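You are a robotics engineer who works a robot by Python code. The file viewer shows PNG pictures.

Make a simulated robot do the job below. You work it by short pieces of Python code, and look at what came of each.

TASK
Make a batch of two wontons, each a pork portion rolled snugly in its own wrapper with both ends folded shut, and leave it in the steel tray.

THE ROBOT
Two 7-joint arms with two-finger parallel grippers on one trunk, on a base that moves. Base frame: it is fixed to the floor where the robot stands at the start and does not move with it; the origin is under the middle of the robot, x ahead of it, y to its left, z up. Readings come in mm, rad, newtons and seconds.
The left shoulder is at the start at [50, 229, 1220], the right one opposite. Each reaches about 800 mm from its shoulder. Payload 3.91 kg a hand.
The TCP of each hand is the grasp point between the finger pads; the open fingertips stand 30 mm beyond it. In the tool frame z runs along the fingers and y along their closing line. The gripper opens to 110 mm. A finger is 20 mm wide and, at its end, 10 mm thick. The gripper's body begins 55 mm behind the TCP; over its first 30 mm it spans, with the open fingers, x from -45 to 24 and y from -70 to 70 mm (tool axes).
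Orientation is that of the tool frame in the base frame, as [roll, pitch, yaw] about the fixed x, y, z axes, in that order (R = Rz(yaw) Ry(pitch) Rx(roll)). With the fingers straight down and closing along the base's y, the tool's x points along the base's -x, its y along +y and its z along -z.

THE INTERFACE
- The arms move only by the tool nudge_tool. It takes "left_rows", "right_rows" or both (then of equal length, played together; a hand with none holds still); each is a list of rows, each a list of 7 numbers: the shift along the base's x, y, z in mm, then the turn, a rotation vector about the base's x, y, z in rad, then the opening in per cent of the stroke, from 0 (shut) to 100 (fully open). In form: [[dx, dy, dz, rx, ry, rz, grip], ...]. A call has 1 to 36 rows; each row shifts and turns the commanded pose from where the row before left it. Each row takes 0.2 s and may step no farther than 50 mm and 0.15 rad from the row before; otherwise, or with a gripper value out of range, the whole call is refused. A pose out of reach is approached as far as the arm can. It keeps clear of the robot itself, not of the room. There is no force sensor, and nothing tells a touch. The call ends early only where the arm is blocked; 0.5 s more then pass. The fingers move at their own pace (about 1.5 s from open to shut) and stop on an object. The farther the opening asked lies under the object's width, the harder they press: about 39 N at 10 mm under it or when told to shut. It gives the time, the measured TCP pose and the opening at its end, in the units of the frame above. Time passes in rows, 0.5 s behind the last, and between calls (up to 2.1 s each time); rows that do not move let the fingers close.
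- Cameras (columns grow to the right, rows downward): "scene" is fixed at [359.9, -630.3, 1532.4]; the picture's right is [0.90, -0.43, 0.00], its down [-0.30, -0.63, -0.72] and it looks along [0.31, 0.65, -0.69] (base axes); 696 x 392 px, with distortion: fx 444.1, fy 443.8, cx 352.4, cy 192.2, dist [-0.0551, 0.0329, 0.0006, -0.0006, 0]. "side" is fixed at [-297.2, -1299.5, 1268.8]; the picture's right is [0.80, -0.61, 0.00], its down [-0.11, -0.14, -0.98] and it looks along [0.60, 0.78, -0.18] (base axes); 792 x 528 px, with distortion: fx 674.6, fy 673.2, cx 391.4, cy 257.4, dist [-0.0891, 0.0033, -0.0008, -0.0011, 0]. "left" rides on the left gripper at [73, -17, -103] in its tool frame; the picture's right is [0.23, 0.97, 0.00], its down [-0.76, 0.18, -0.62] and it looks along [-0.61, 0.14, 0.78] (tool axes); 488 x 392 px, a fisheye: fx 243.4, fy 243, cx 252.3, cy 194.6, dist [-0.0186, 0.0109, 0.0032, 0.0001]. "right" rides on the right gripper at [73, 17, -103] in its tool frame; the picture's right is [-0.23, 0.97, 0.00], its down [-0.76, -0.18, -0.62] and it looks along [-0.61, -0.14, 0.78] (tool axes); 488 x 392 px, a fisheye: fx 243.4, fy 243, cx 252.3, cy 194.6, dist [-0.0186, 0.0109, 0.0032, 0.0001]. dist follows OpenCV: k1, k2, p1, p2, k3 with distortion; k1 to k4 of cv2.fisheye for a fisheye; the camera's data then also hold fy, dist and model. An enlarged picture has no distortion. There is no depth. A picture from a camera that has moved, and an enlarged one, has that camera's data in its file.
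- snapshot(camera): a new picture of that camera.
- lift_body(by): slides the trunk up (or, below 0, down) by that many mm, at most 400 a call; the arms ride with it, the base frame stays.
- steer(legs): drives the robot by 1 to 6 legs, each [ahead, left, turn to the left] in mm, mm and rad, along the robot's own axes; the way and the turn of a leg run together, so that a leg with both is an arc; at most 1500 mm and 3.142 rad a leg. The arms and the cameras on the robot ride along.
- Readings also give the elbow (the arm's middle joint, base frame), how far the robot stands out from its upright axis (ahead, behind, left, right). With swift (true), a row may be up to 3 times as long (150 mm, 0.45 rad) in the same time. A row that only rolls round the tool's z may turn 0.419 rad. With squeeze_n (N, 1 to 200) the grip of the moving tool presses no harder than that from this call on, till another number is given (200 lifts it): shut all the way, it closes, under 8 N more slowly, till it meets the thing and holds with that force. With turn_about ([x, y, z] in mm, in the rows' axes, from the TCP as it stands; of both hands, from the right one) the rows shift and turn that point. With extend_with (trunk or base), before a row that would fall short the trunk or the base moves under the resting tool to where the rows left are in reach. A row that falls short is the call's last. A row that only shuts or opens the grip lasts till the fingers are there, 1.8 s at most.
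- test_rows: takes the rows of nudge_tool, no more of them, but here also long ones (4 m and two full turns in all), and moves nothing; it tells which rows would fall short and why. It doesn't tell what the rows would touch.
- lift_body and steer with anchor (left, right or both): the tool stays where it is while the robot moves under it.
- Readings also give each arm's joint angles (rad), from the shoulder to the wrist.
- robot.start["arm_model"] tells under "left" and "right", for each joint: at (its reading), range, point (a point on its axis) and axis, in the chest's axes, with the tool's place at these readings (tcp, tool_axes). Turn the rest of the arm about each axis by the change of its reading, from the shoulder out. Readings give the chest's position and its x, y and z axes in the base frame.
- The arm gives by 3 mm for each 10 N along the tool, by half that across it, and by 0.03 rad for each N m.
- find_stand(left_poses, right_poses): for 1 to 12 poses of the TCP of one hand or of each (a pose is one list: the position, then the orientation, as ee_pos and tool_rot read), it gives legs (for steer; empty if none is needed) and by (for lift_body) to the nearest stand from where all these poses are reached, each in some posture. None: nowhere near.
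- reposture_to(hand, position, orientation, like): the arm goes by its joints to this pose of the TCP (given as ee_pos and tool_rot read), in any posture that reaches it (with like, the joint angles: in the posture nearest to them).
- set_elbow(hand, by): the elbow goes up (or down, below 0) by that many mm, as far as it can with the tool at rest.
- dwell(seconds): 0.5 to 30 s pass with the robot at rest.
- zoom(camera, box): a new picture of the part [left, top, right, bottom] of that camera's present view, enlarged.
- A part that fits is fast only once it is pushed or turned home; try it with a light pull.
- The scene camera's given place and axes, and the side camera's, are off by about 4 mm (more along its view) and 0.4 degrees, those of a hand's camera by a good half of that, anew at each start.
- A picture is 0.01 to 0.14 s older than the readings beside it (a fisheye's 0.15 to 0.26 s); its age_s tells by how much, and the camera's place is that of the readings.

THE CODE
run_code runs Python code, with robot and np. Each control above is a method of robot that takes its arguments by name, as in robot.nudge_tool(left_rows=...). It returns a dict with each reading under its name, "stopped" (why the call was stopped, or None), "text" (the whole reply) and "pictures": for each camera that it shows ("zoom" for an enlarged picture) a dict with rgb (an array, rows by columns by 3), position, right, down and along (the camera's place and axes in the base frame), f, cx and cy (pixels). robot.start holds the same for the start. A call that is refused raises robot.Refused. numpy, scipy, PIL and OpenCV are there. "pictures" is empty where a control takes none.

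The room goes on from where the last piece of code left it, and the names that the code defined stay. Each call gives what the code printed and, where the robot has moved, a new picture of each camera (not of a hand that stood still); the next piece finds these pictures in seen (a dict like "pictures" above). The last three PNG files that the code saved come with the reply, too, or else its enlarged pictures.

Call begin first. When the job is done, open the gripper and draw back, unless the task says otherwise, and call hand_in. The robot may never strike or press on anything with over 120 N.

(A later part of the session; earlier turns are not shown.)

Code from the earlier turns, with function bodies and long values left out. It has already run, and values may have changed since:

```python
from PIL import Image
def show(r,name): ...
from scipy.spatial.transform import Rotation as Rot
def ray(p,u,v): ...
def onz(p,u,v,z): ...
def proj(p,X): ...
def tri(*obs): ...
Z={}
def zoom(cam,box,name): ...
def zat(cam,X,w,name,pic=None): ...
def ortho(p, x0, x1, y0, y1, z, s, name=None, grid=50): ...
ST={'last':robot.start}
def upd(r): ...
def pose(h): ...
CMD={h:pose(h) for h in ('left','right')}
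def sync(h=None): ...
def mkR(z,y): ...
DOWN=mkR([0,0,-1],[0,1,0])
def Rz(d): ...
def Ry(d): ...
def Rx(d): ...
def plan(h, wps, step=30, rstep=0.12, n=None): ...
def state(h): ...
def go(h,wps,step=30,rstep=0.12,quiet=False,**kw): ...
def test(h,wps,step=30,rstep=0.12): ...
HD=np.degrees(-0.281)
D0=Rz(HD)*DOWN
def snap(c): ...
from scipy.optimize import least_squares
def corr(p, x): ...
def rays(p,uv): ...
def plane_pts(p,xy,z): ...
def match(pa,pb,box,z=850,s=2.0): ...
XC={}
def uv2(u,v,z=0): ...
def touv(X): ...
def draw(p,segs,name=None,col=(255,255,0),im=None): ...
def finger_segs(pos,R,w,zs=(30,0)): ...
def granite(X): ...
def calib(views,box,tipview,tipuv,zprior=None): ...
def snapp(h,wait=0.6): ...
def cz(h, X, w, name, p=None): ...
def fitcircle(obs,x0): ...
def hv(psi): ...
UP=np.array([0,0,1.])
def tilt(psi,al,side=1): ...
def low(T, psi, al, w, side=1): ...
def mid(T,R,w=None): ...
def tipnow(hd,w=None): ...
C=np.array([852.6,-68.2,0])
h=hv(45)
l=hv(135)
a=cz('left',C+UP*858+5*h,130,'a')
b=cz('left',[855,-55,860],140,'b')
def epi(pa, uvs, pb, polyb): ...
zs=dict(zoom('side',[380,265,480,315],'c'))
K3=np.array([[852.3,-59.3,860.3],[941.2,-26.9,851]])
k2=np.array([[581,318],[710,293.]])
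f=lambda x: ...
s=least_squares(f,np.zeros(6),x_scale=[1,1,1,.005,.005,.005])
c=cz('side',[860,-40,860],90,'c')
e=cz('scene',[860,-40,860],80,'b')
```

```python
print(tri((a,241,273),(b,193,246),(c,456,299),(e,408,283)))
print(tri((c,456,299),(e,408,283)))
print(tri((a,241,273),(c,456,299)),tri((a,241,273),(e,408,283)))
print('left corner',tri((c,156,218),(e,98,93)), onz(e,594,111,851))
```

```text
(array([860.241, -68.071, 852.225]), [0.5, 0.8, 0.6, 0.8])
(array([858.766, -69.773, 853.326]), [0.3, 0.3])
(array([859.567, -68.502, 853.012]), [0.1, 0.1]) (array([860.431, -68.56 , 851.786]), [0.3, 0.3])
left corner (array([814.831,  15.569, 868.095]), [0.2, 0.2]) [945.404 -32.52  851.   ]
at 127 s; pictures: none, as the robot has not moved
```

```python
C=np.array([854.9,-59,0]); h=hv(15); l=hv(105)
go('left',[low(C-15*h+UP*900,15,22,70)],quiet=True)
go('left',[low(C-8*h+UP*855,15,22,70)],step=8); print(tipnow('left'))
go('left',[low(C+3*h+UP*854.2,15,22,70)],step=3); print(tipnow('left'))
cz('left',C+UP*860+5*h,130,'a')
go('left',[low(C+5*h+UP*859,15,25,70),low(C+7*h+UP*863,15,35,70)],step=2,rstep=0.05); print(tipnow('left'))
cz('left',C+UP*865+8*h,130,'b')
cz('side',[860,-40,865],90,'c');
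```

```text
left pos [866.3 -55.6 895.1] err [-1.363 -0.02  -0.827] rerr [-0.002 -0.002 -0.002] w 70.0 q [ 1.18  0.47 -1.27  0.9   0.9  -1.23 -0.55] elb [554.3, 99.2, 1116.4]
(array([845.886, -61.12 , 854.139]), array([908.549, -44.382, 880.467]))
left pos [876.  -52.9 894.7] err [-2.288 -0.167 -0.427] rerr [-0.003 -0.    -0.002] w 70.1 q [ 1.19  0.44 -1.26  0.81  0.91 -1.2  -0.6 ] elb [557.0, 88.8, 1119.9]
(array([855.473, -58.492, 853.763]), array([918.27 , -41.692, 879.998]))
left pos [871.2 -54.2 906.9] err [-1.534  0.021 -0.75 ] rerr [-0.006  0.001  0.   ] w 70.1 q [ 1.18  0.55 -1.37  1.1   0.69 -1.16 -0.32] elb [551.1, 122.4, 1117.2]
(array([860.061, -57.467, 862.249]), array([915.546, -42.327, 902.325]))
at 136 s; pictures: scene, left, side, a.png, b.png, c.png
```

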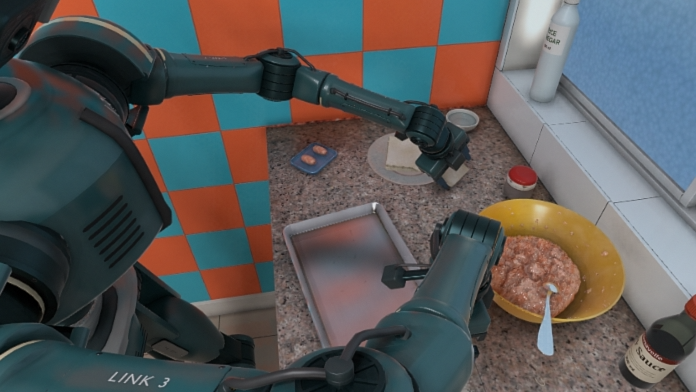

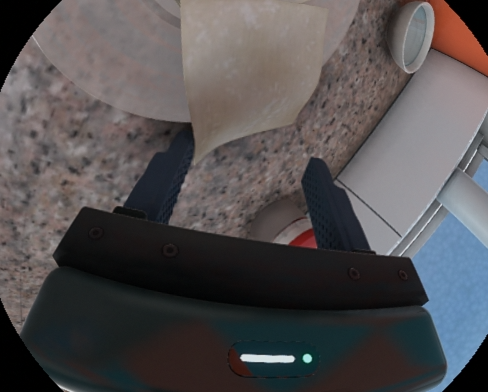

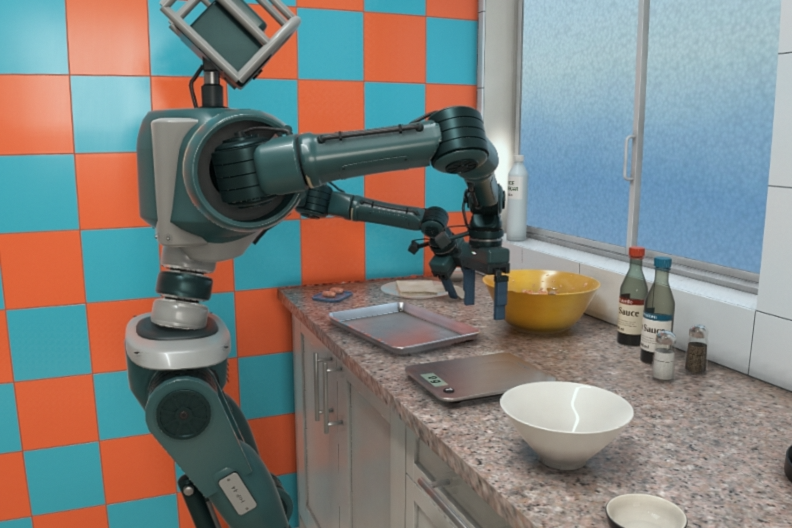

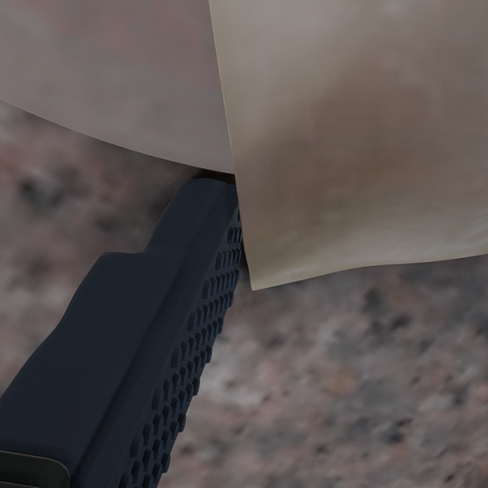

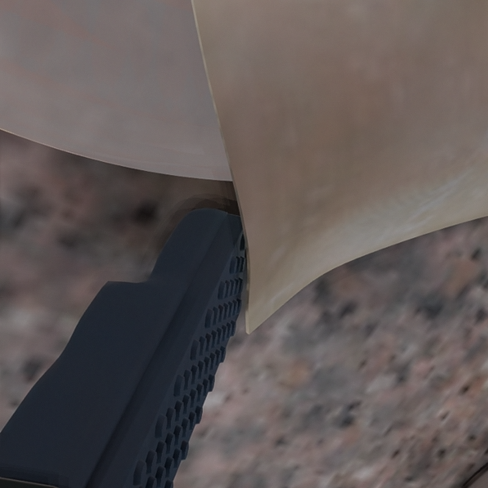

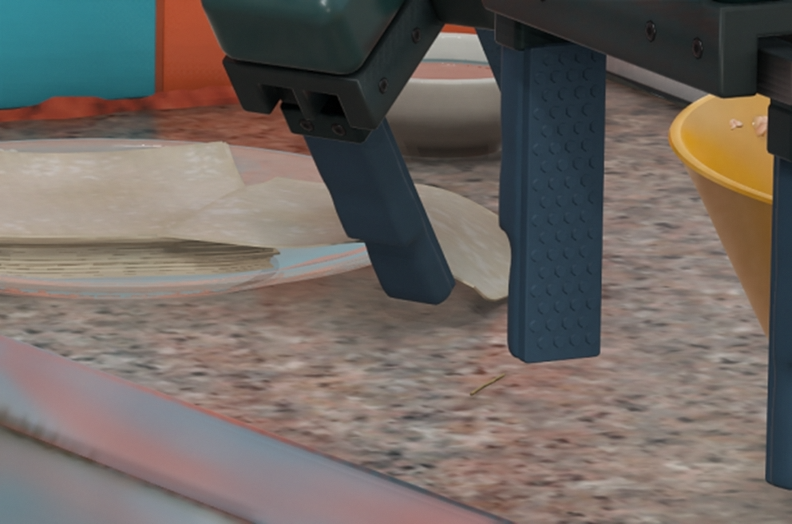

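```python
go('left',[low(C+11*h+UP*864,15,45,60),low(C+15*h+UP*864,15,56,45)],step=2,rstep=0.05); print(tipnow('left'))
cz('left',C+UP*865+12*h,130,'a')
go('left',[low(C+22*h-1*l+UP*863.5,15,56,45)],step=2,rstep=0.05); print(tipnow('left'))
cz('left',C+UP*865+16*h,130,'b');
```

```text
left pos [855.7 -59.1 898.5] err [-1.818 -0.802 -0.929] rerr [-0.001 -0.     0.   ] w 45.1 q [ 1.08  0.58 -1.47  1.29  0.18 -1.18  0.08] elb [540.6, 140.2, 1091.0]
(array([867.559, -55.954, 863.032]), array([891.899, -49.383, 900.427]))
left pos [863.5 -56.7 898.7] err [-1.039  0.753 -0.229] rerr [-0.001 -0.     0.   ] w 45.1 q [ 1.08  0.57 -1.46  1.26  0.19 -1.16  0.06] elb [541.0, 133.1, 1094.3]
(array([875.359, -53.554, 863.232]), array([899.699, -46.983, 900.627]))
at 140 s; pictures: scene, left, side, a.png, b.png
```

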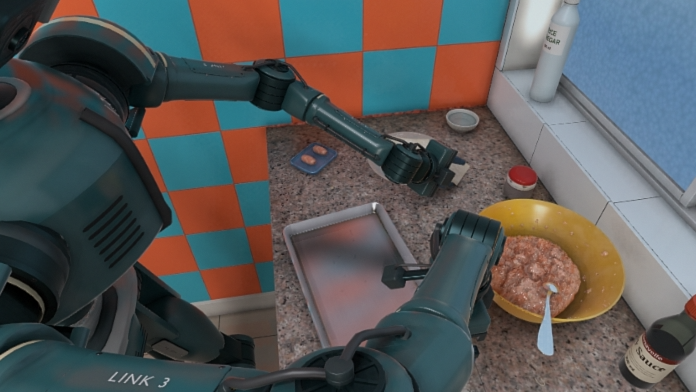

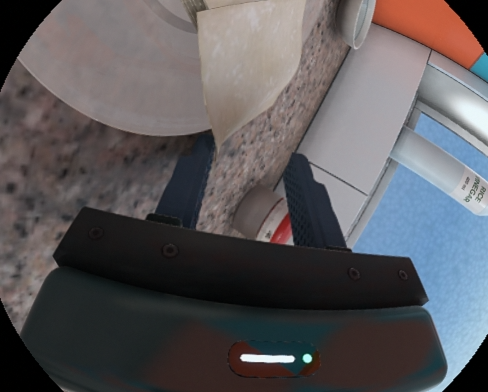

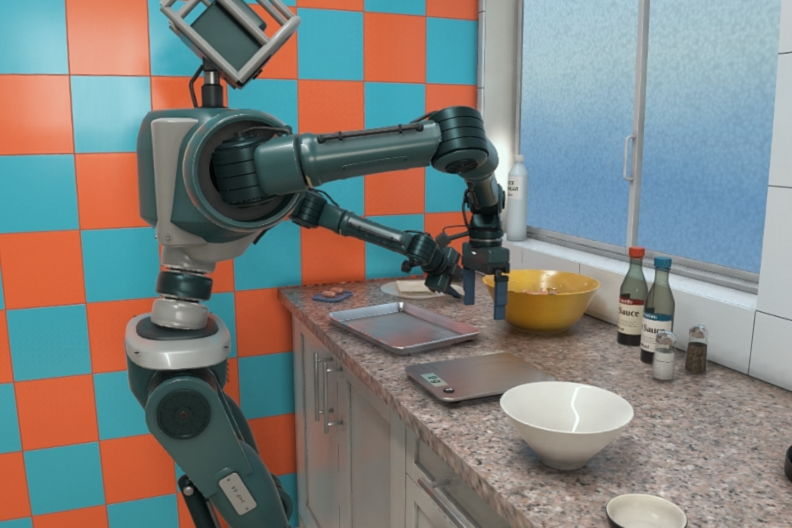

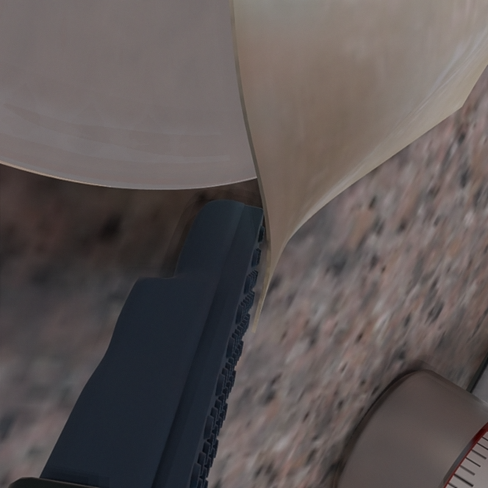

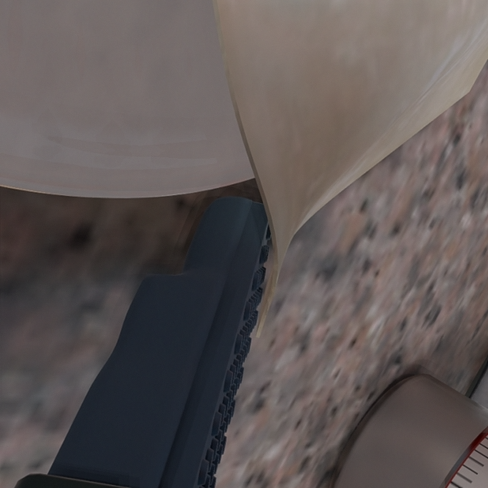

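```python
R,z,n=tilt(15,56)
T=C+22*h-1*l+UP*863.5+7*z
go('left',[low(T,15,56,45)],step=3); print(tipnow('left'))
cz('left',T+UP*4,130,'a')
go('left',[low(T+UP*0.3*i,15,56,w) for i,w in enumerate((38,31,24,18,12,7))],quiet=True); print(tipnow('left'))
cz('left',T+UP*4,130,'b')
go('left',[(None,None,0),(None,None,0)],squeeze_n=12); print(tipnow('left'))
cz('left',T+UP*4,130,'c'); state('left')
```

```text
left pos [869.4 -56.7 894.9] err [-0.744 -0.749 -0.115] rerr [-0.001 -0.     0.   ] w 45.1 q [ 1.08  0.56 -1.46  1.22  0.19 -1.13  0.06] elb [538.3, 127.9, 1089.0]
(array([881.259, -53.554, 859.432]), array([905.599, -46.983, 896.827]))
(array([881.175, -52.942, 861.635]), array([884.683, -51.995, 867.024]))
left pos [858.9 -59.1 881.1] err [-0.982 -0.4    0.337] rerr [-0.001 -0.     0.   ] w 1.6 q [ 1.05  0.55 -1.47  1.23  0.16 -1.14  0.09] elb [536.7, 129.5, 1084.8]
(array([882.497, -52.785, 863.666]), array([883.361, -52.552, 864.993]))
left pos [858.9 -59.  881. ] err [-0.982 -0.3    0.237] rerr [-0.001 -0.     0.   ] w 1.6 q [ 1.05  0.55 -1.47  1.23  0.16 -1.14  0.09] elb [536.7, 129.5, 1084.8]
at 145 s; pictures: scene, left, side, a.png, b.png, c.png
```

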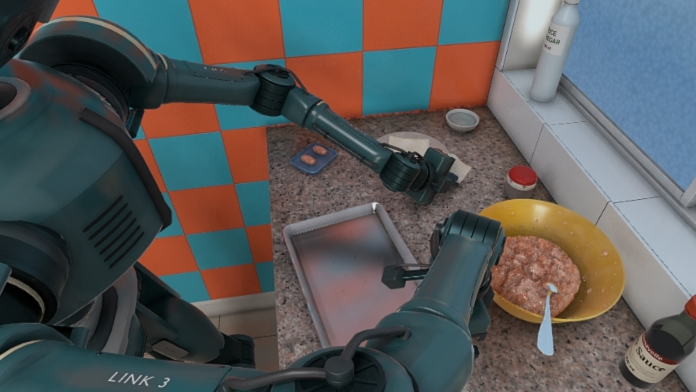

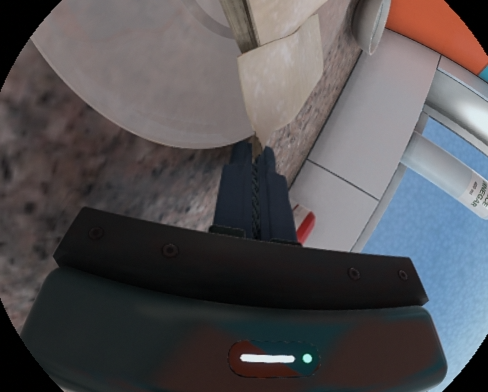

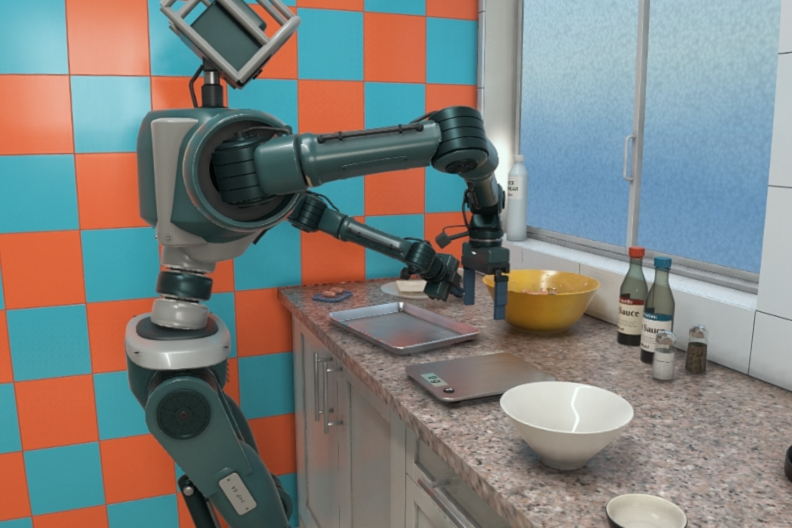

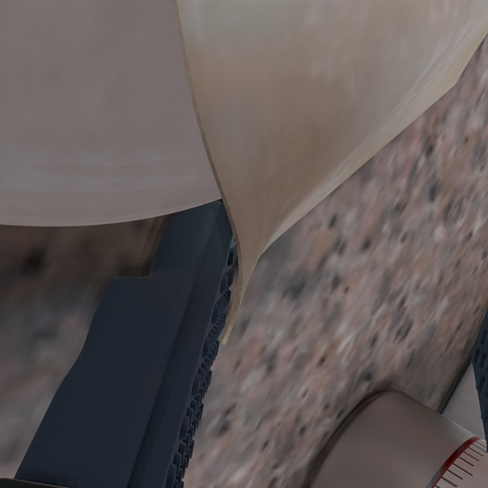

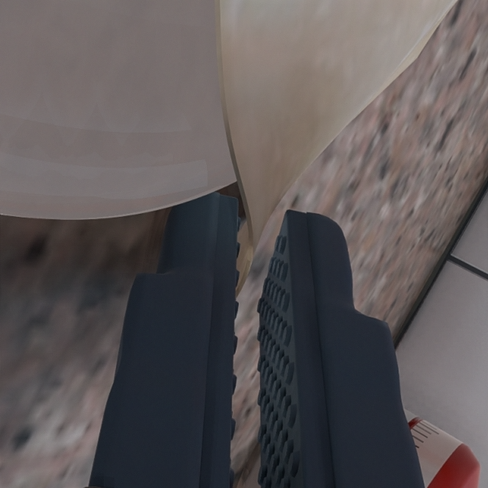

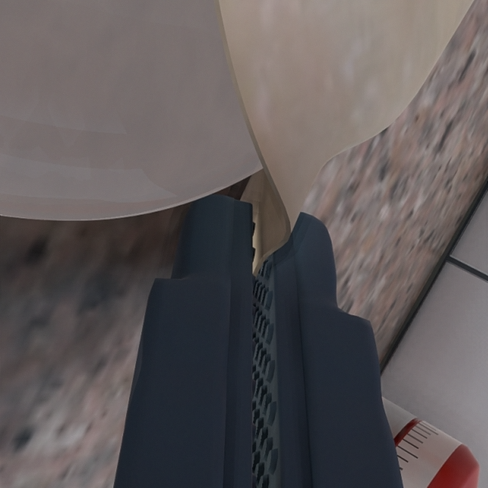

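```python
p0,R0=CMD['left']
go('left',[(p0+[0,-6,1],None,0),(p0+[0,-8,20],None,0)],step=4)
Tn=tipnow('left')[0]
cz('left',Tn+[5,10,0],180,'a')
go('left',[(p0+[0,0,55],None,0)],step=6)
Tn=tipnow('left')[0]
cz('left',Tn+[5,10,-10],220,'b')
cz('side',Tn+[0,20,-20],110,'c');
```

```text
left pos [858.2 -67.3 900.2] err [-1.682 -0.6   -0.563] rerr [-0.001 -0.     0.   ] w 1.6 q [ 1.08  0.55 -1.47  1.26  0.19 -1.18  0.08] elb [542.5, 127.8, 1093.5]
left pos [859.5 -59.1 934.4] err [-0.382 -0.4   -1.363] rerr [-0.003 -0.    -0.002] w 1.6 q [ 1.12  0.61 -1.44  1.35  0.23 -1.23  0.02] elb [538.5, 145.2, 1108.5]
at 151 s; pictures: scene, left, side, a.png, b.png, c.png
```

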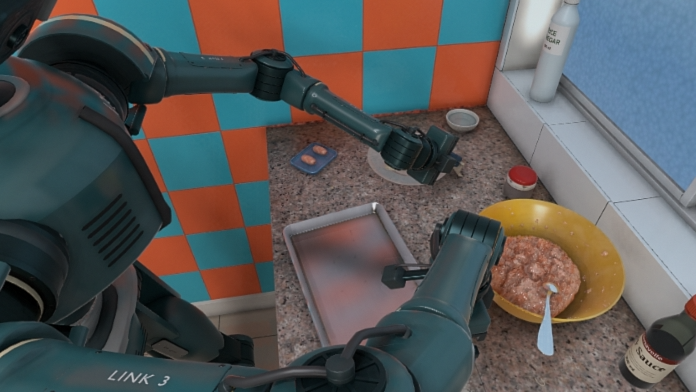

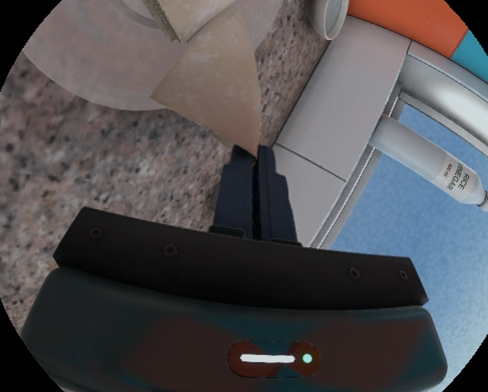

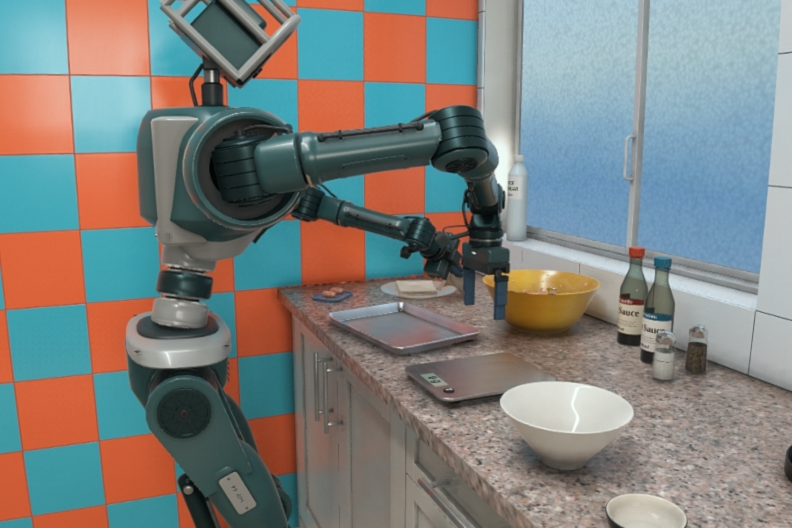

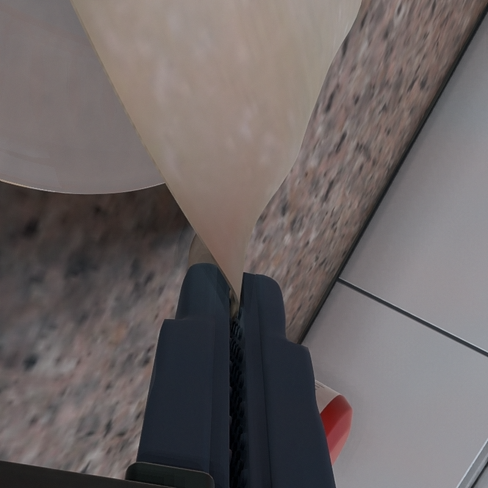

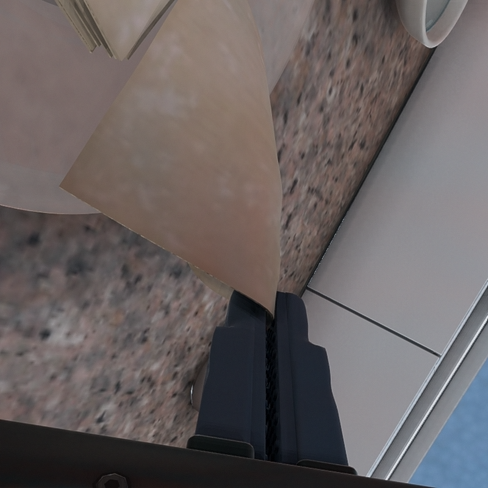

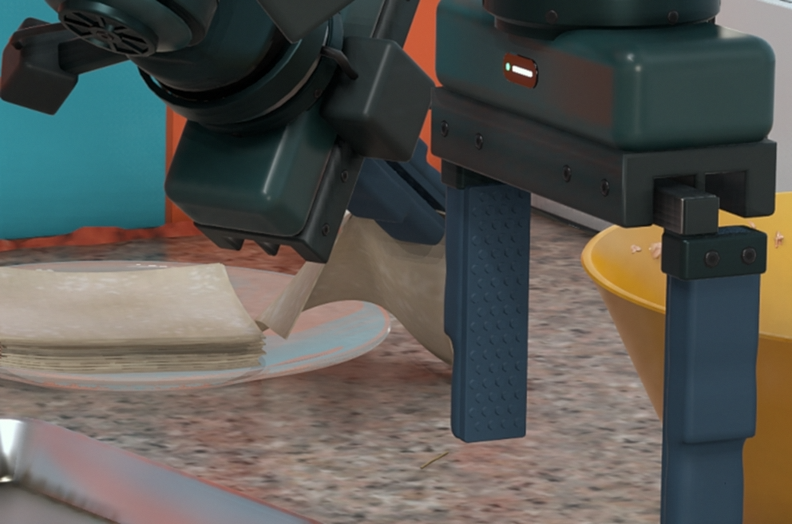

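```python
Tn=tipnow('left')[0]
go('left',[low(Tn+[-5,10,45],15,40,0),low([850,-35,1005],15,15,0)],step=8,rstep=0.06)
go('left',[low([720,-80,1005],10,5,0)],step=12,rstep=0.06)
Tn=tipnow('left')[0]
cz('scene',Tn+[0,0,-60],130,'a')
cz('side',Tn+[0,0,-60],140,'b')
cz('left',Tn+[0,0,-40],220,'c');
```

```text
left pos [ 843.2  -35.8 1033.2] err [ 0.7    1.21  -0.778] rerr [-0.002 -0.004 -0.004] w 1.6 q [ 1.38  0.61 -1.21  1.12  1.1  -1.58 -0.59] elb [562.6, 140.1, 1173.3]
left pos [ 716.8  -79.  1034.7] err [-0.625  1.454 -0.186] rerr [-0.001 -0.006 -0.   ] w 1.6 q [ 1.29  0.71 -1.16  1.6   1.27 -1.76 -0.31] elb [546.9, 170.3, 1160.1]
at 159 s; pictures: scene, left, side, a.png, b.png, c.png
```

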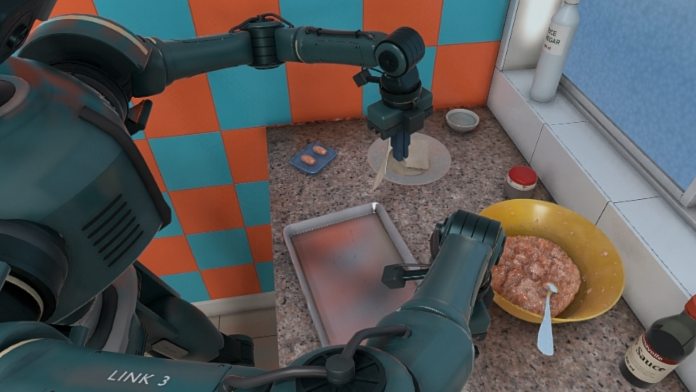

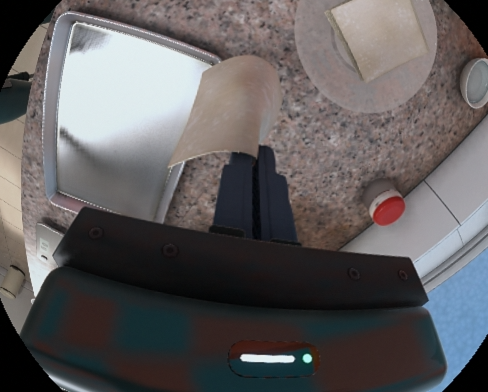

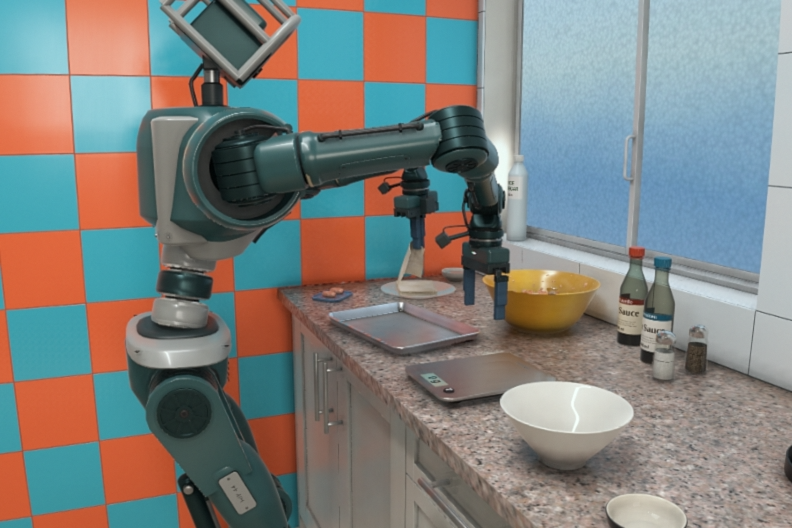

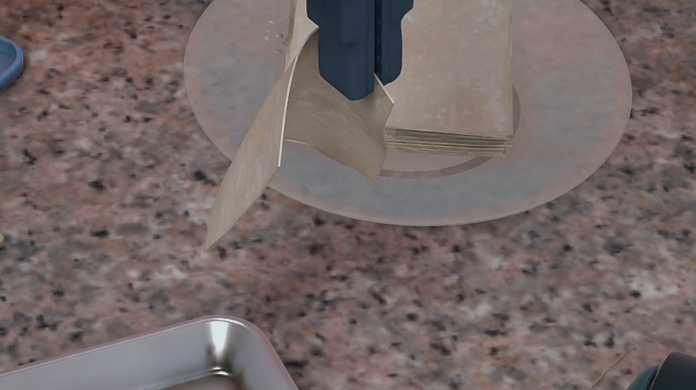

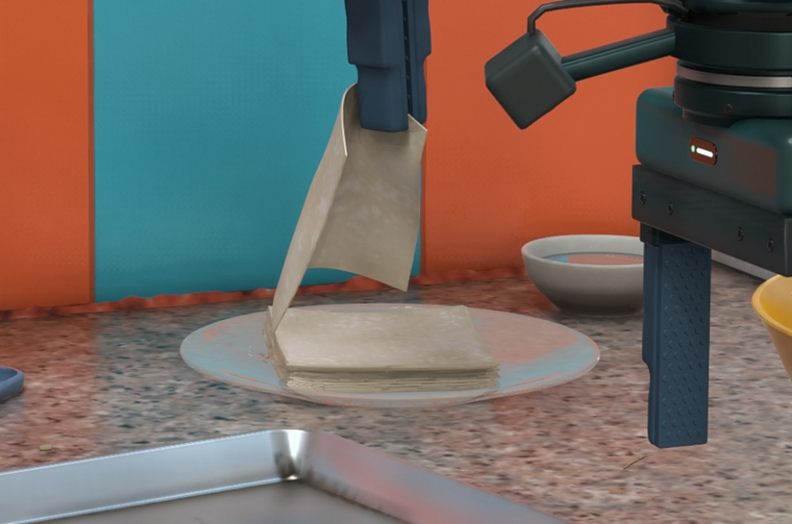

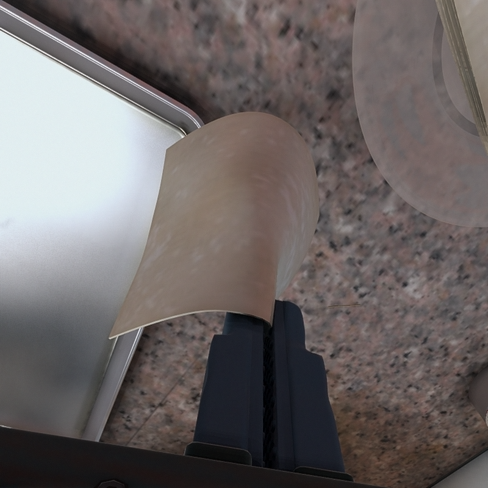

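```python
a,b,c=Z['a'],Z['b'],Z['c']
print('tip',tipnow('left'))
print('held',tri((a,393,101),(b,425,130)))
print('top2',tri((a,279,167),(b,346,155),(c,110,337)))
print('bot1',tri((a,377,181),(b,407,290)))
print('opp',tri((a,205,249),(b,274,338),(c,167,149)))
pl=snapp('left'); q=corr(pl,XC['left'])
im1=ortho(q,430,730,-380,0,872,2.0,grid=20); im2=ortho(q,430,730,-380,0,852,2.0,grid=20)
Image.fromarray(np.hstack([im1,im2])).save('a.png')
cz('scene',[580,-150,860],230,'b');
```

```text
tip (array([ 719.257,  -78.612, 1004.655]), array([ 720.826,  -78.333, 1004.803]))
held (array([ 721.003,  -97.071, 1004.268]), [0.4, 0.4])
top2 (array([ 672.459, -104.323,  998.745]), [1.0, 1.1, 0.6])
bot1 (array([744.6  , -57.761, 925.666]), [0.1, 0.1])
opp (array([672.607, -55.399, 914.644]), [1.6, 1.1, 1.3])
at 160 s; pictures: scene, side, a.png, b.png
```

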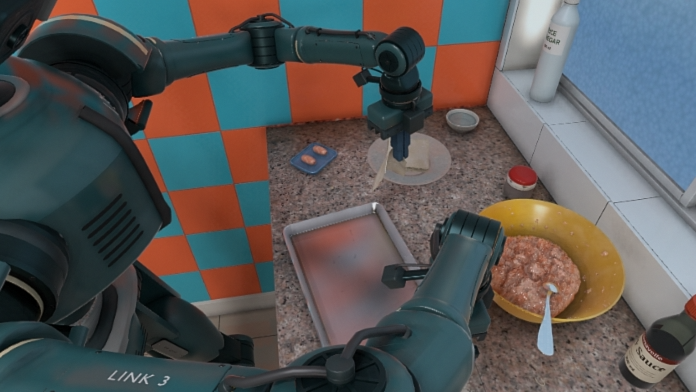

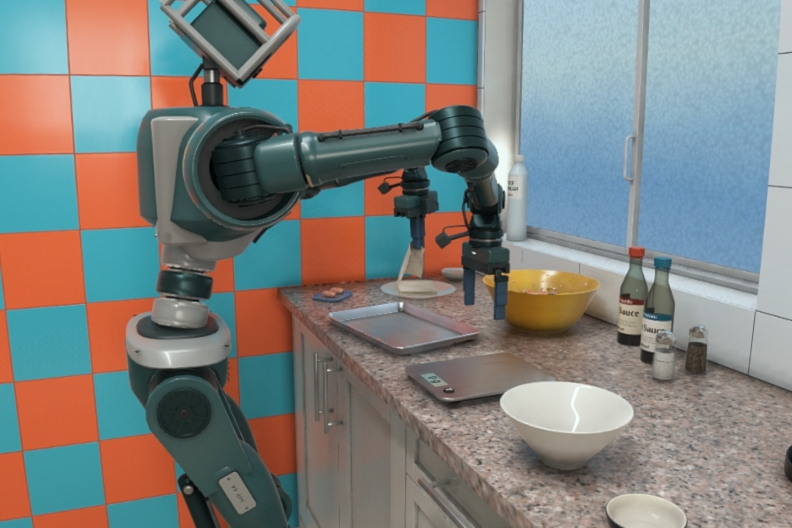

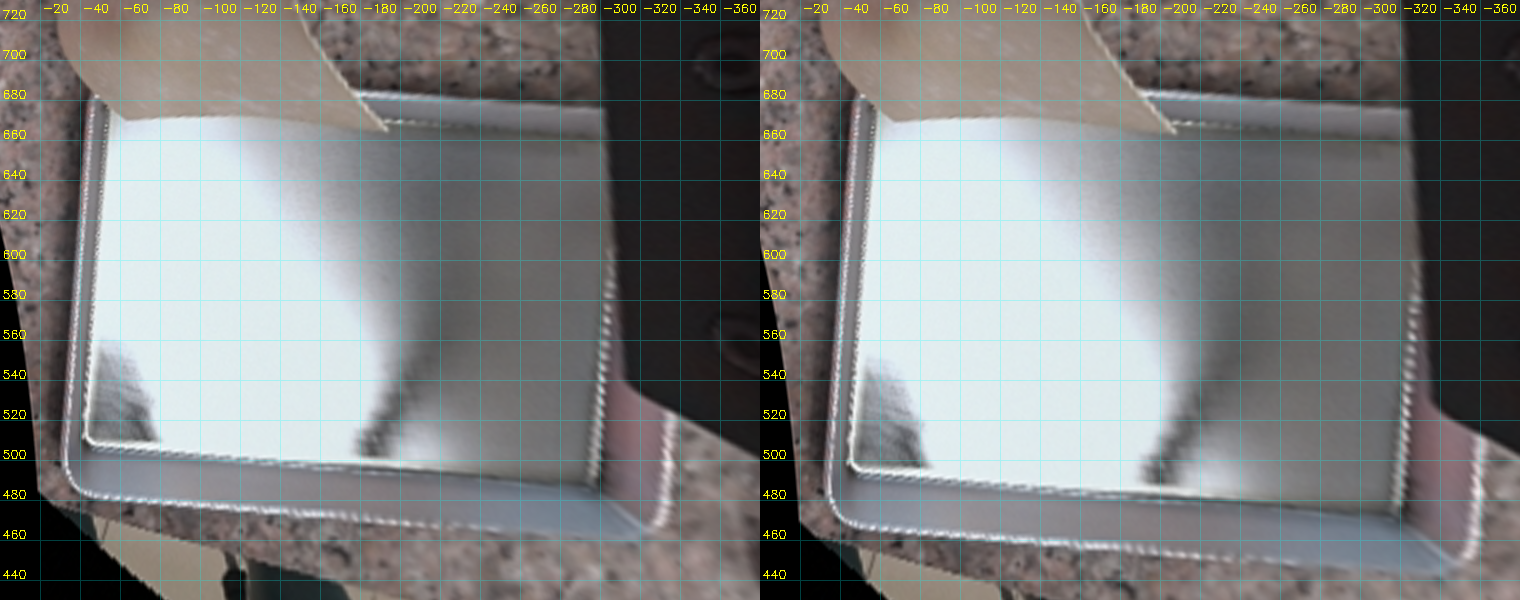

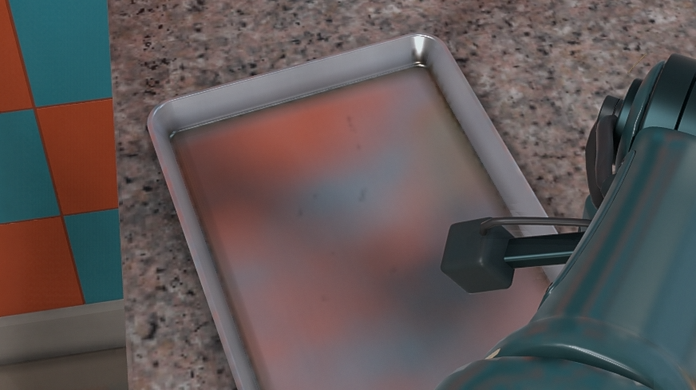

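```python
R0=CMD['left'][1]
wp=[mid([660,-130,1010],Rx(-45)*R0,0)]
test('left',wp,step=10,rstep=0.06)
go('left',wp,step=10,rstep=0.06); print(ST['last']['stands out'])
Tn=tipnow('left')[0]
upd(robot.dwell(seconds=1))
cz('scene',Tn+[0,0,-60],130,'a')
cz('side',Tn+[0,0,-60],140,'b')
cz('left',Tn+[0,0,-40],260,'c');
```

```text
14 every row is in reach
left pos [ 656.5 -107.6 1030.4] err [-0.925  1.589 -1.054] rerr [-0.001 -0.006  0.002] w 1.6 q [ 0.84  1.03 -0.84  1.94  1.59 -1.05 -0.39] elb [471.3, 263.4, 1114.1]
[564.0, 295.0, 560.0, 398.0]
at 167 s; pictures: scene, left, side, a.png, b.png, c.png
```

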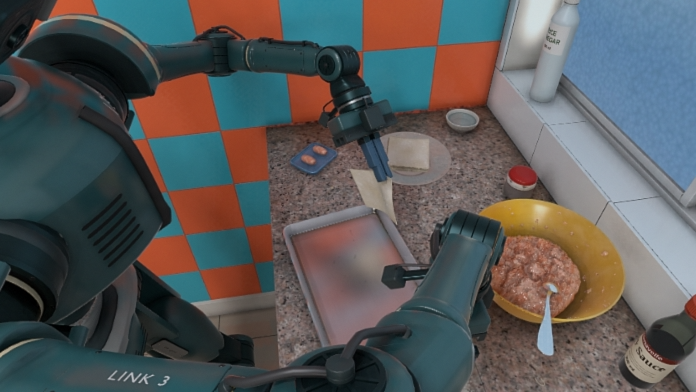

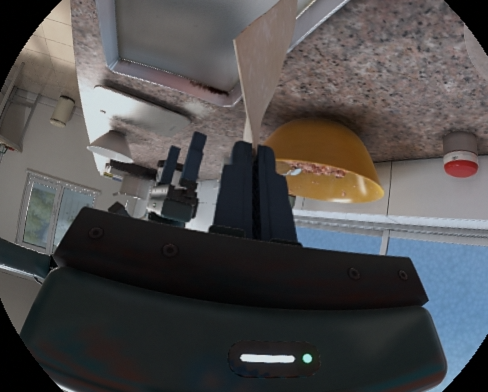

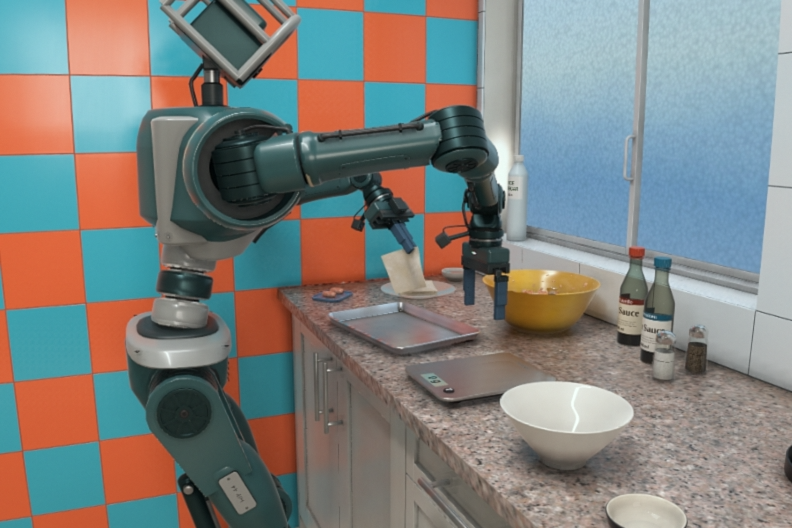

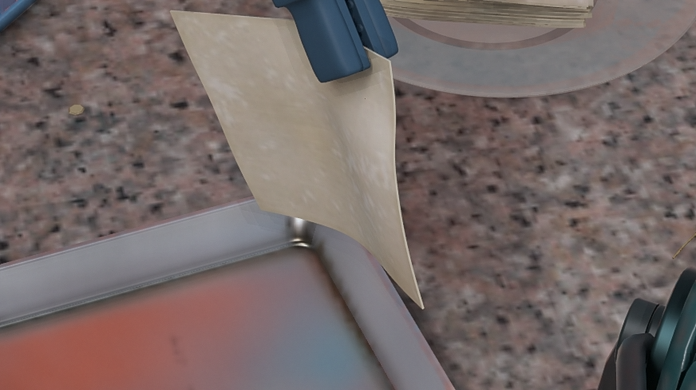

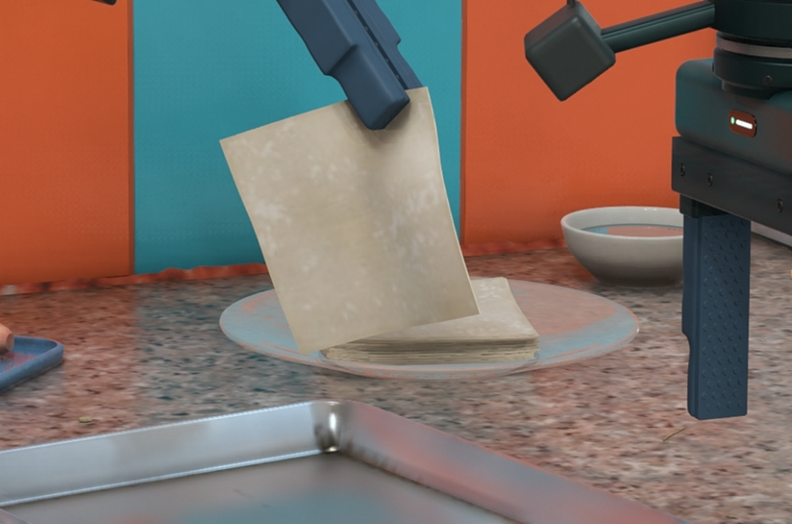

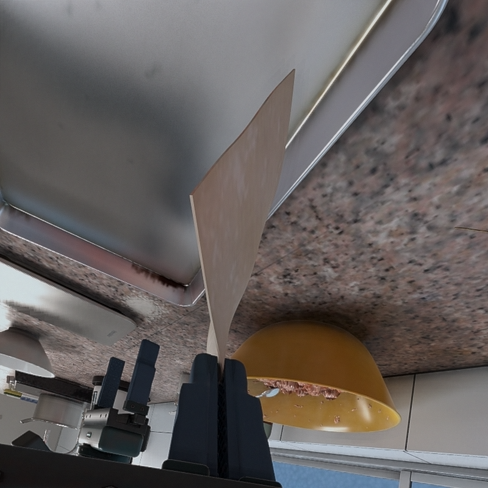

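```python
r=upd(robot.steer(legs=[[0,-35,0]])); print(r['robot x, y, heading'],r['stands out']); sync()
p0,R0=CMD['left']
go('left',[mid([610,-190,1020],R0,0)],step=10); print(ST['last']['stands out'])
go('right',[([600,-470,1000],None,40)],step=20)
Tn=tipnow('left')[0]; print(Tn)
upd(robot.dwell(seconds=1))
cz('scene',Tn+[0,0,-50],150,'a')
cz('side',Tn+[0,0,-50],140,'b')
cz('left',Tn+[0,0,-40],260,'c');
```

```text
[147.3, -186.7, -0.286] [563.0, 295.0, 560.0, 399.0]
left pos [ 607.  -168.4 1040.8] err [-0.195  0.798 -0.634] rerr [0. 0. 0.] w 1.6 q [ 0.85  1.02 -0.86  2.09  1.49 -1.05 -0.2 ] elb [461.8, 229.1, 1113.2]
[563.0, 295.0, 556.0, 398.0]
right pos [ 600.  -470.7 1000.3] err [ 0.  -0.7  0.3] rerr [ 0.001 -0.     0.003] w 39.4 q [ 1.83  0.49 -2.06  1.5  -1.3   1.24 -2.24] elb [356.5, -620.8, 1284.5]
[ 609.137 -189.329 1019.288]
at 173 s; pictures: scene, right, left, side, a.png, b.png, c.png
```

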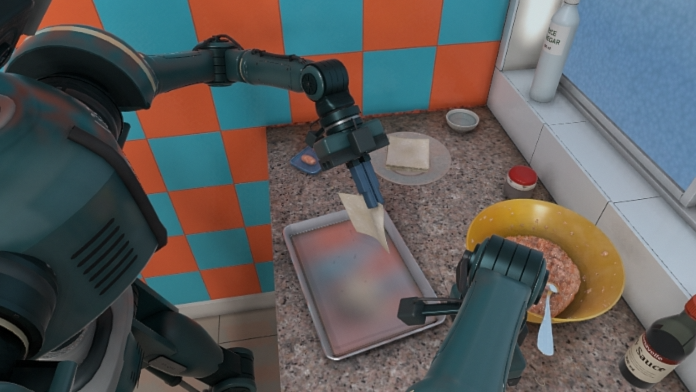

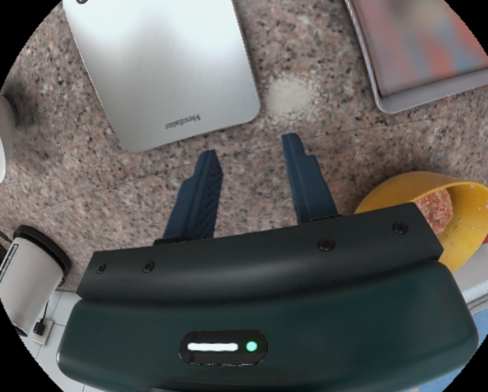

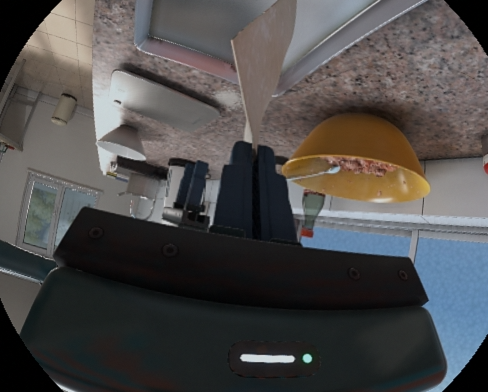

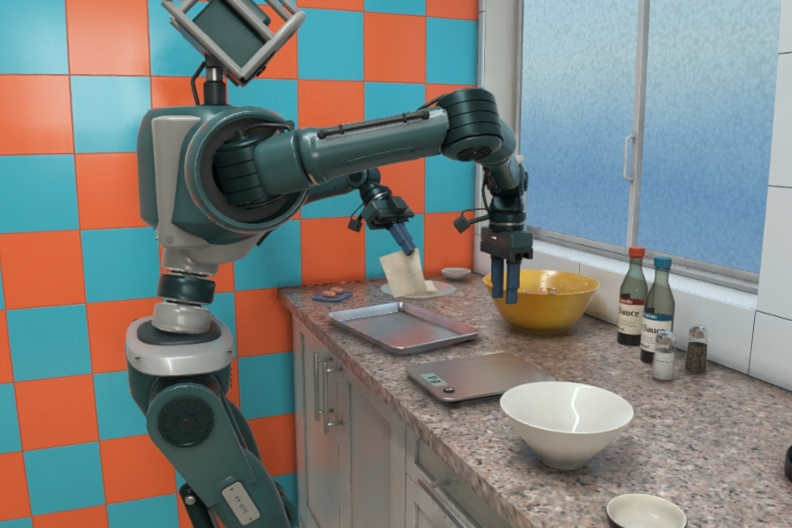

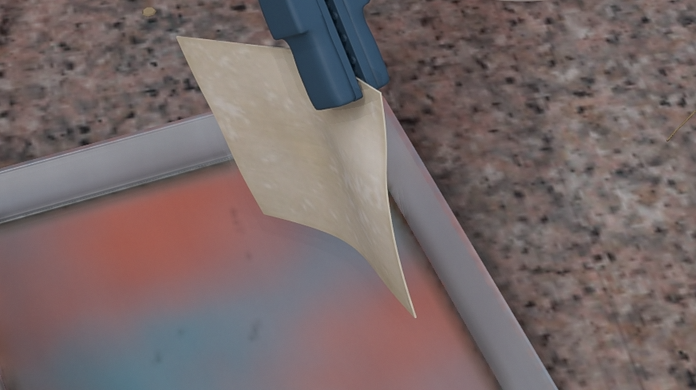

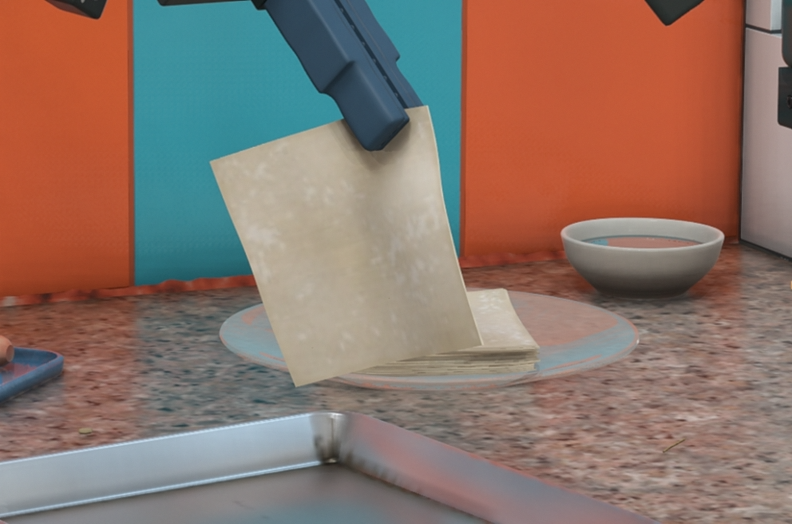

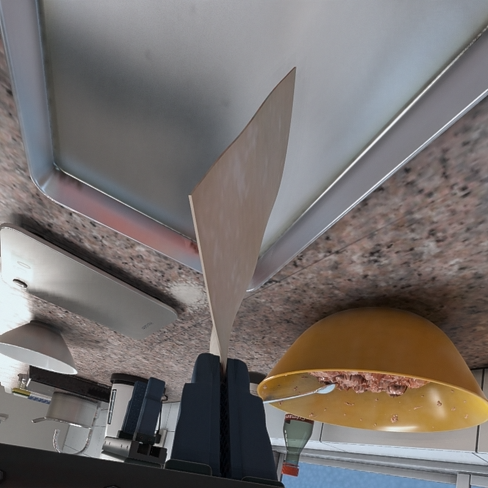

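```python
a,b,c=Z['a'],Z['b'],Z['c']
H1,e=tri((a,382,92),(b,429,106)); print('held',H1,e)
print('top2',tri((a,178,37),(b,210,160),(c,191,196)))
B1,e=tri((a,415,318),(b,482,346)); print('bot1',B1,e)
print('opp',tri((a,264,213),(b,296,386),(c,296,67)))
E=epi(a,[(385,130),(387,170),(390,210),(397,245),(405,280)],b,[(429,106),(435,145),(440,190),(450,235),(463,285),(482,346)])
ed=(B1-H1)/np.linalg.norm(B1-H1); print(ed,np.linalg.norm(B1-H1))
zt=np.array([0.1,1,0]); zt=zt-ed*(zt@ed); zt/=np.linalg.norm(zt)
for s in (1,-1):
    R=mkR(zt,np.cross(zt,s*ed)); print(R.as_matrix())
    test('right',[mid((H1+B1)/2-40*zt,R,40)],step=50,rstep=0.14)
```

```text
held [ 613.75  -201.66  1031.987] [0.3, 0.3]
top2 (array([ 573.047, -117.455, 1002.798]), [0.7, 0.8, 0.7])
bot1 [ 614.661 -233.666  943.69 ] [0.1, 0.1]
opp (array([ 599.   , -139.429,  912.17 ]), [0.2, 0.6, 0.7])
(385, 130) (array([ 612.171, -207.439, 1019.335]), [0.0, 0.0])
(387, 170) (array([ 611.796, -211.218, 1002.719]), [0.0, 0.0])
(390, 210) (array([ 609.976, -218.198,  989.567]), [0.0, 0.0])
(397, 245) (array([ 611.286, -222.664,  974.626]), [0.0, 0.0])
(405, 280) (array([ 612.594, -227.865,  960.103]), [0.0, 0.0])
[ 0.01  -0.341 -0.94 ] 93.92346394436976
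[[ 0.01  -0.994  0.109]
 [-0.341  0.099  0.935]
 [-0.94  -0.046 -0.338]]
15 right hand would fall short: row 9, 10, 11, 12, 13, 14, 15 (row 9: joint 7 at its end (1 is at the shoulder); short by 12.0 mm and 0.14 rad; another posture of the arm reaches the last pose; with extend_with the robot looks for a place from which the rows are in reach)
[[-0.01   0.994  0.109]
 [ 0.341 -0.099  0.935]
 [ 0.94   0.046 -0.338]]
13 every row is in reach
at 173 s; pictures: scene, side
```

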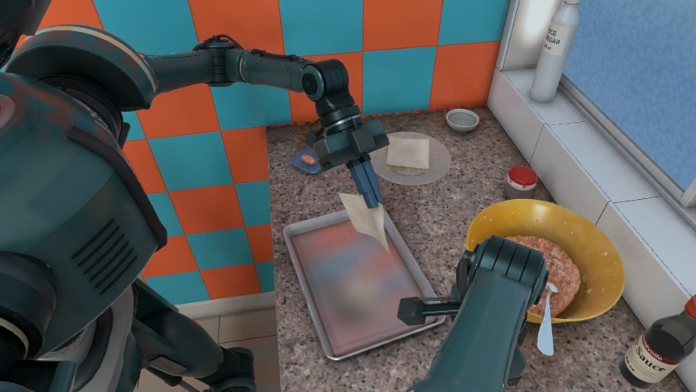

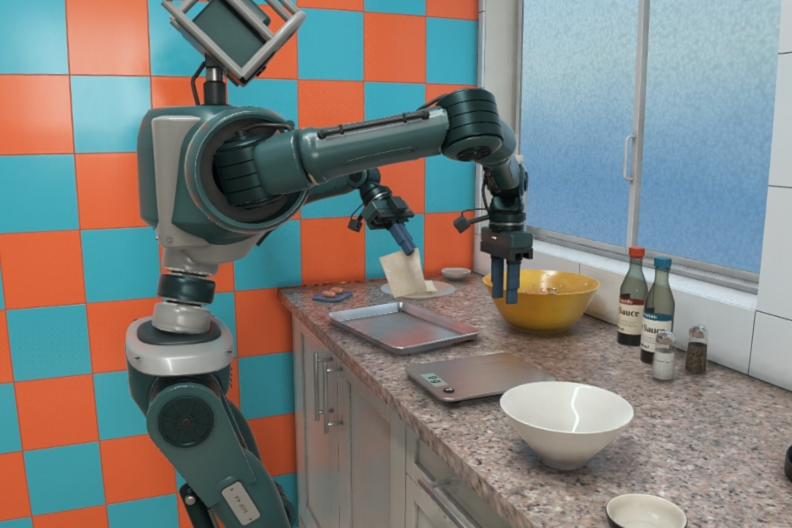

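```python
zt=np.array([0.18,1,0]); zt=zt-ed*(zt@ed); zt/=np.linalg.norm(zt)
RH=mkR(zt,np.cross(zt,-ed))
EM=(H1+B1)/2+[-2.5,0,0]
go('right',[mid(EM-110*zt,RH,40)],step=25,rstep=0.12)
go('right',[mid(EM-15*zt,RH,30)],step=15)
cz('right',EM,220,'a')
cz('side',EM,110,'b')
cz('left',EM,200,'c');
```

```text
right pos [ 585.3 -348.3 1035.8] err [ 0.384 -1.361  1.379] rerr [ 0.002 -0.001  0.001] w 39.5 q [ 1.38  0.75 -1.7   1.61 -0.38  0.73 -1.66] elb [300.3, -670.5, 1173.9]
right pos [ 603.  -259.8 1004.3] err [-0.095 -0.584  1.488] rerr [ 0.001 -0.002  0.002] w 29.4 q [ 1.35  0.52 -1.74  1.54 -0.38  0.55 -1.65] elb [351.7, -624.2, 1154.3]
at 181 s; pictures: scene, right, side, a.png, b.png, c.png
```

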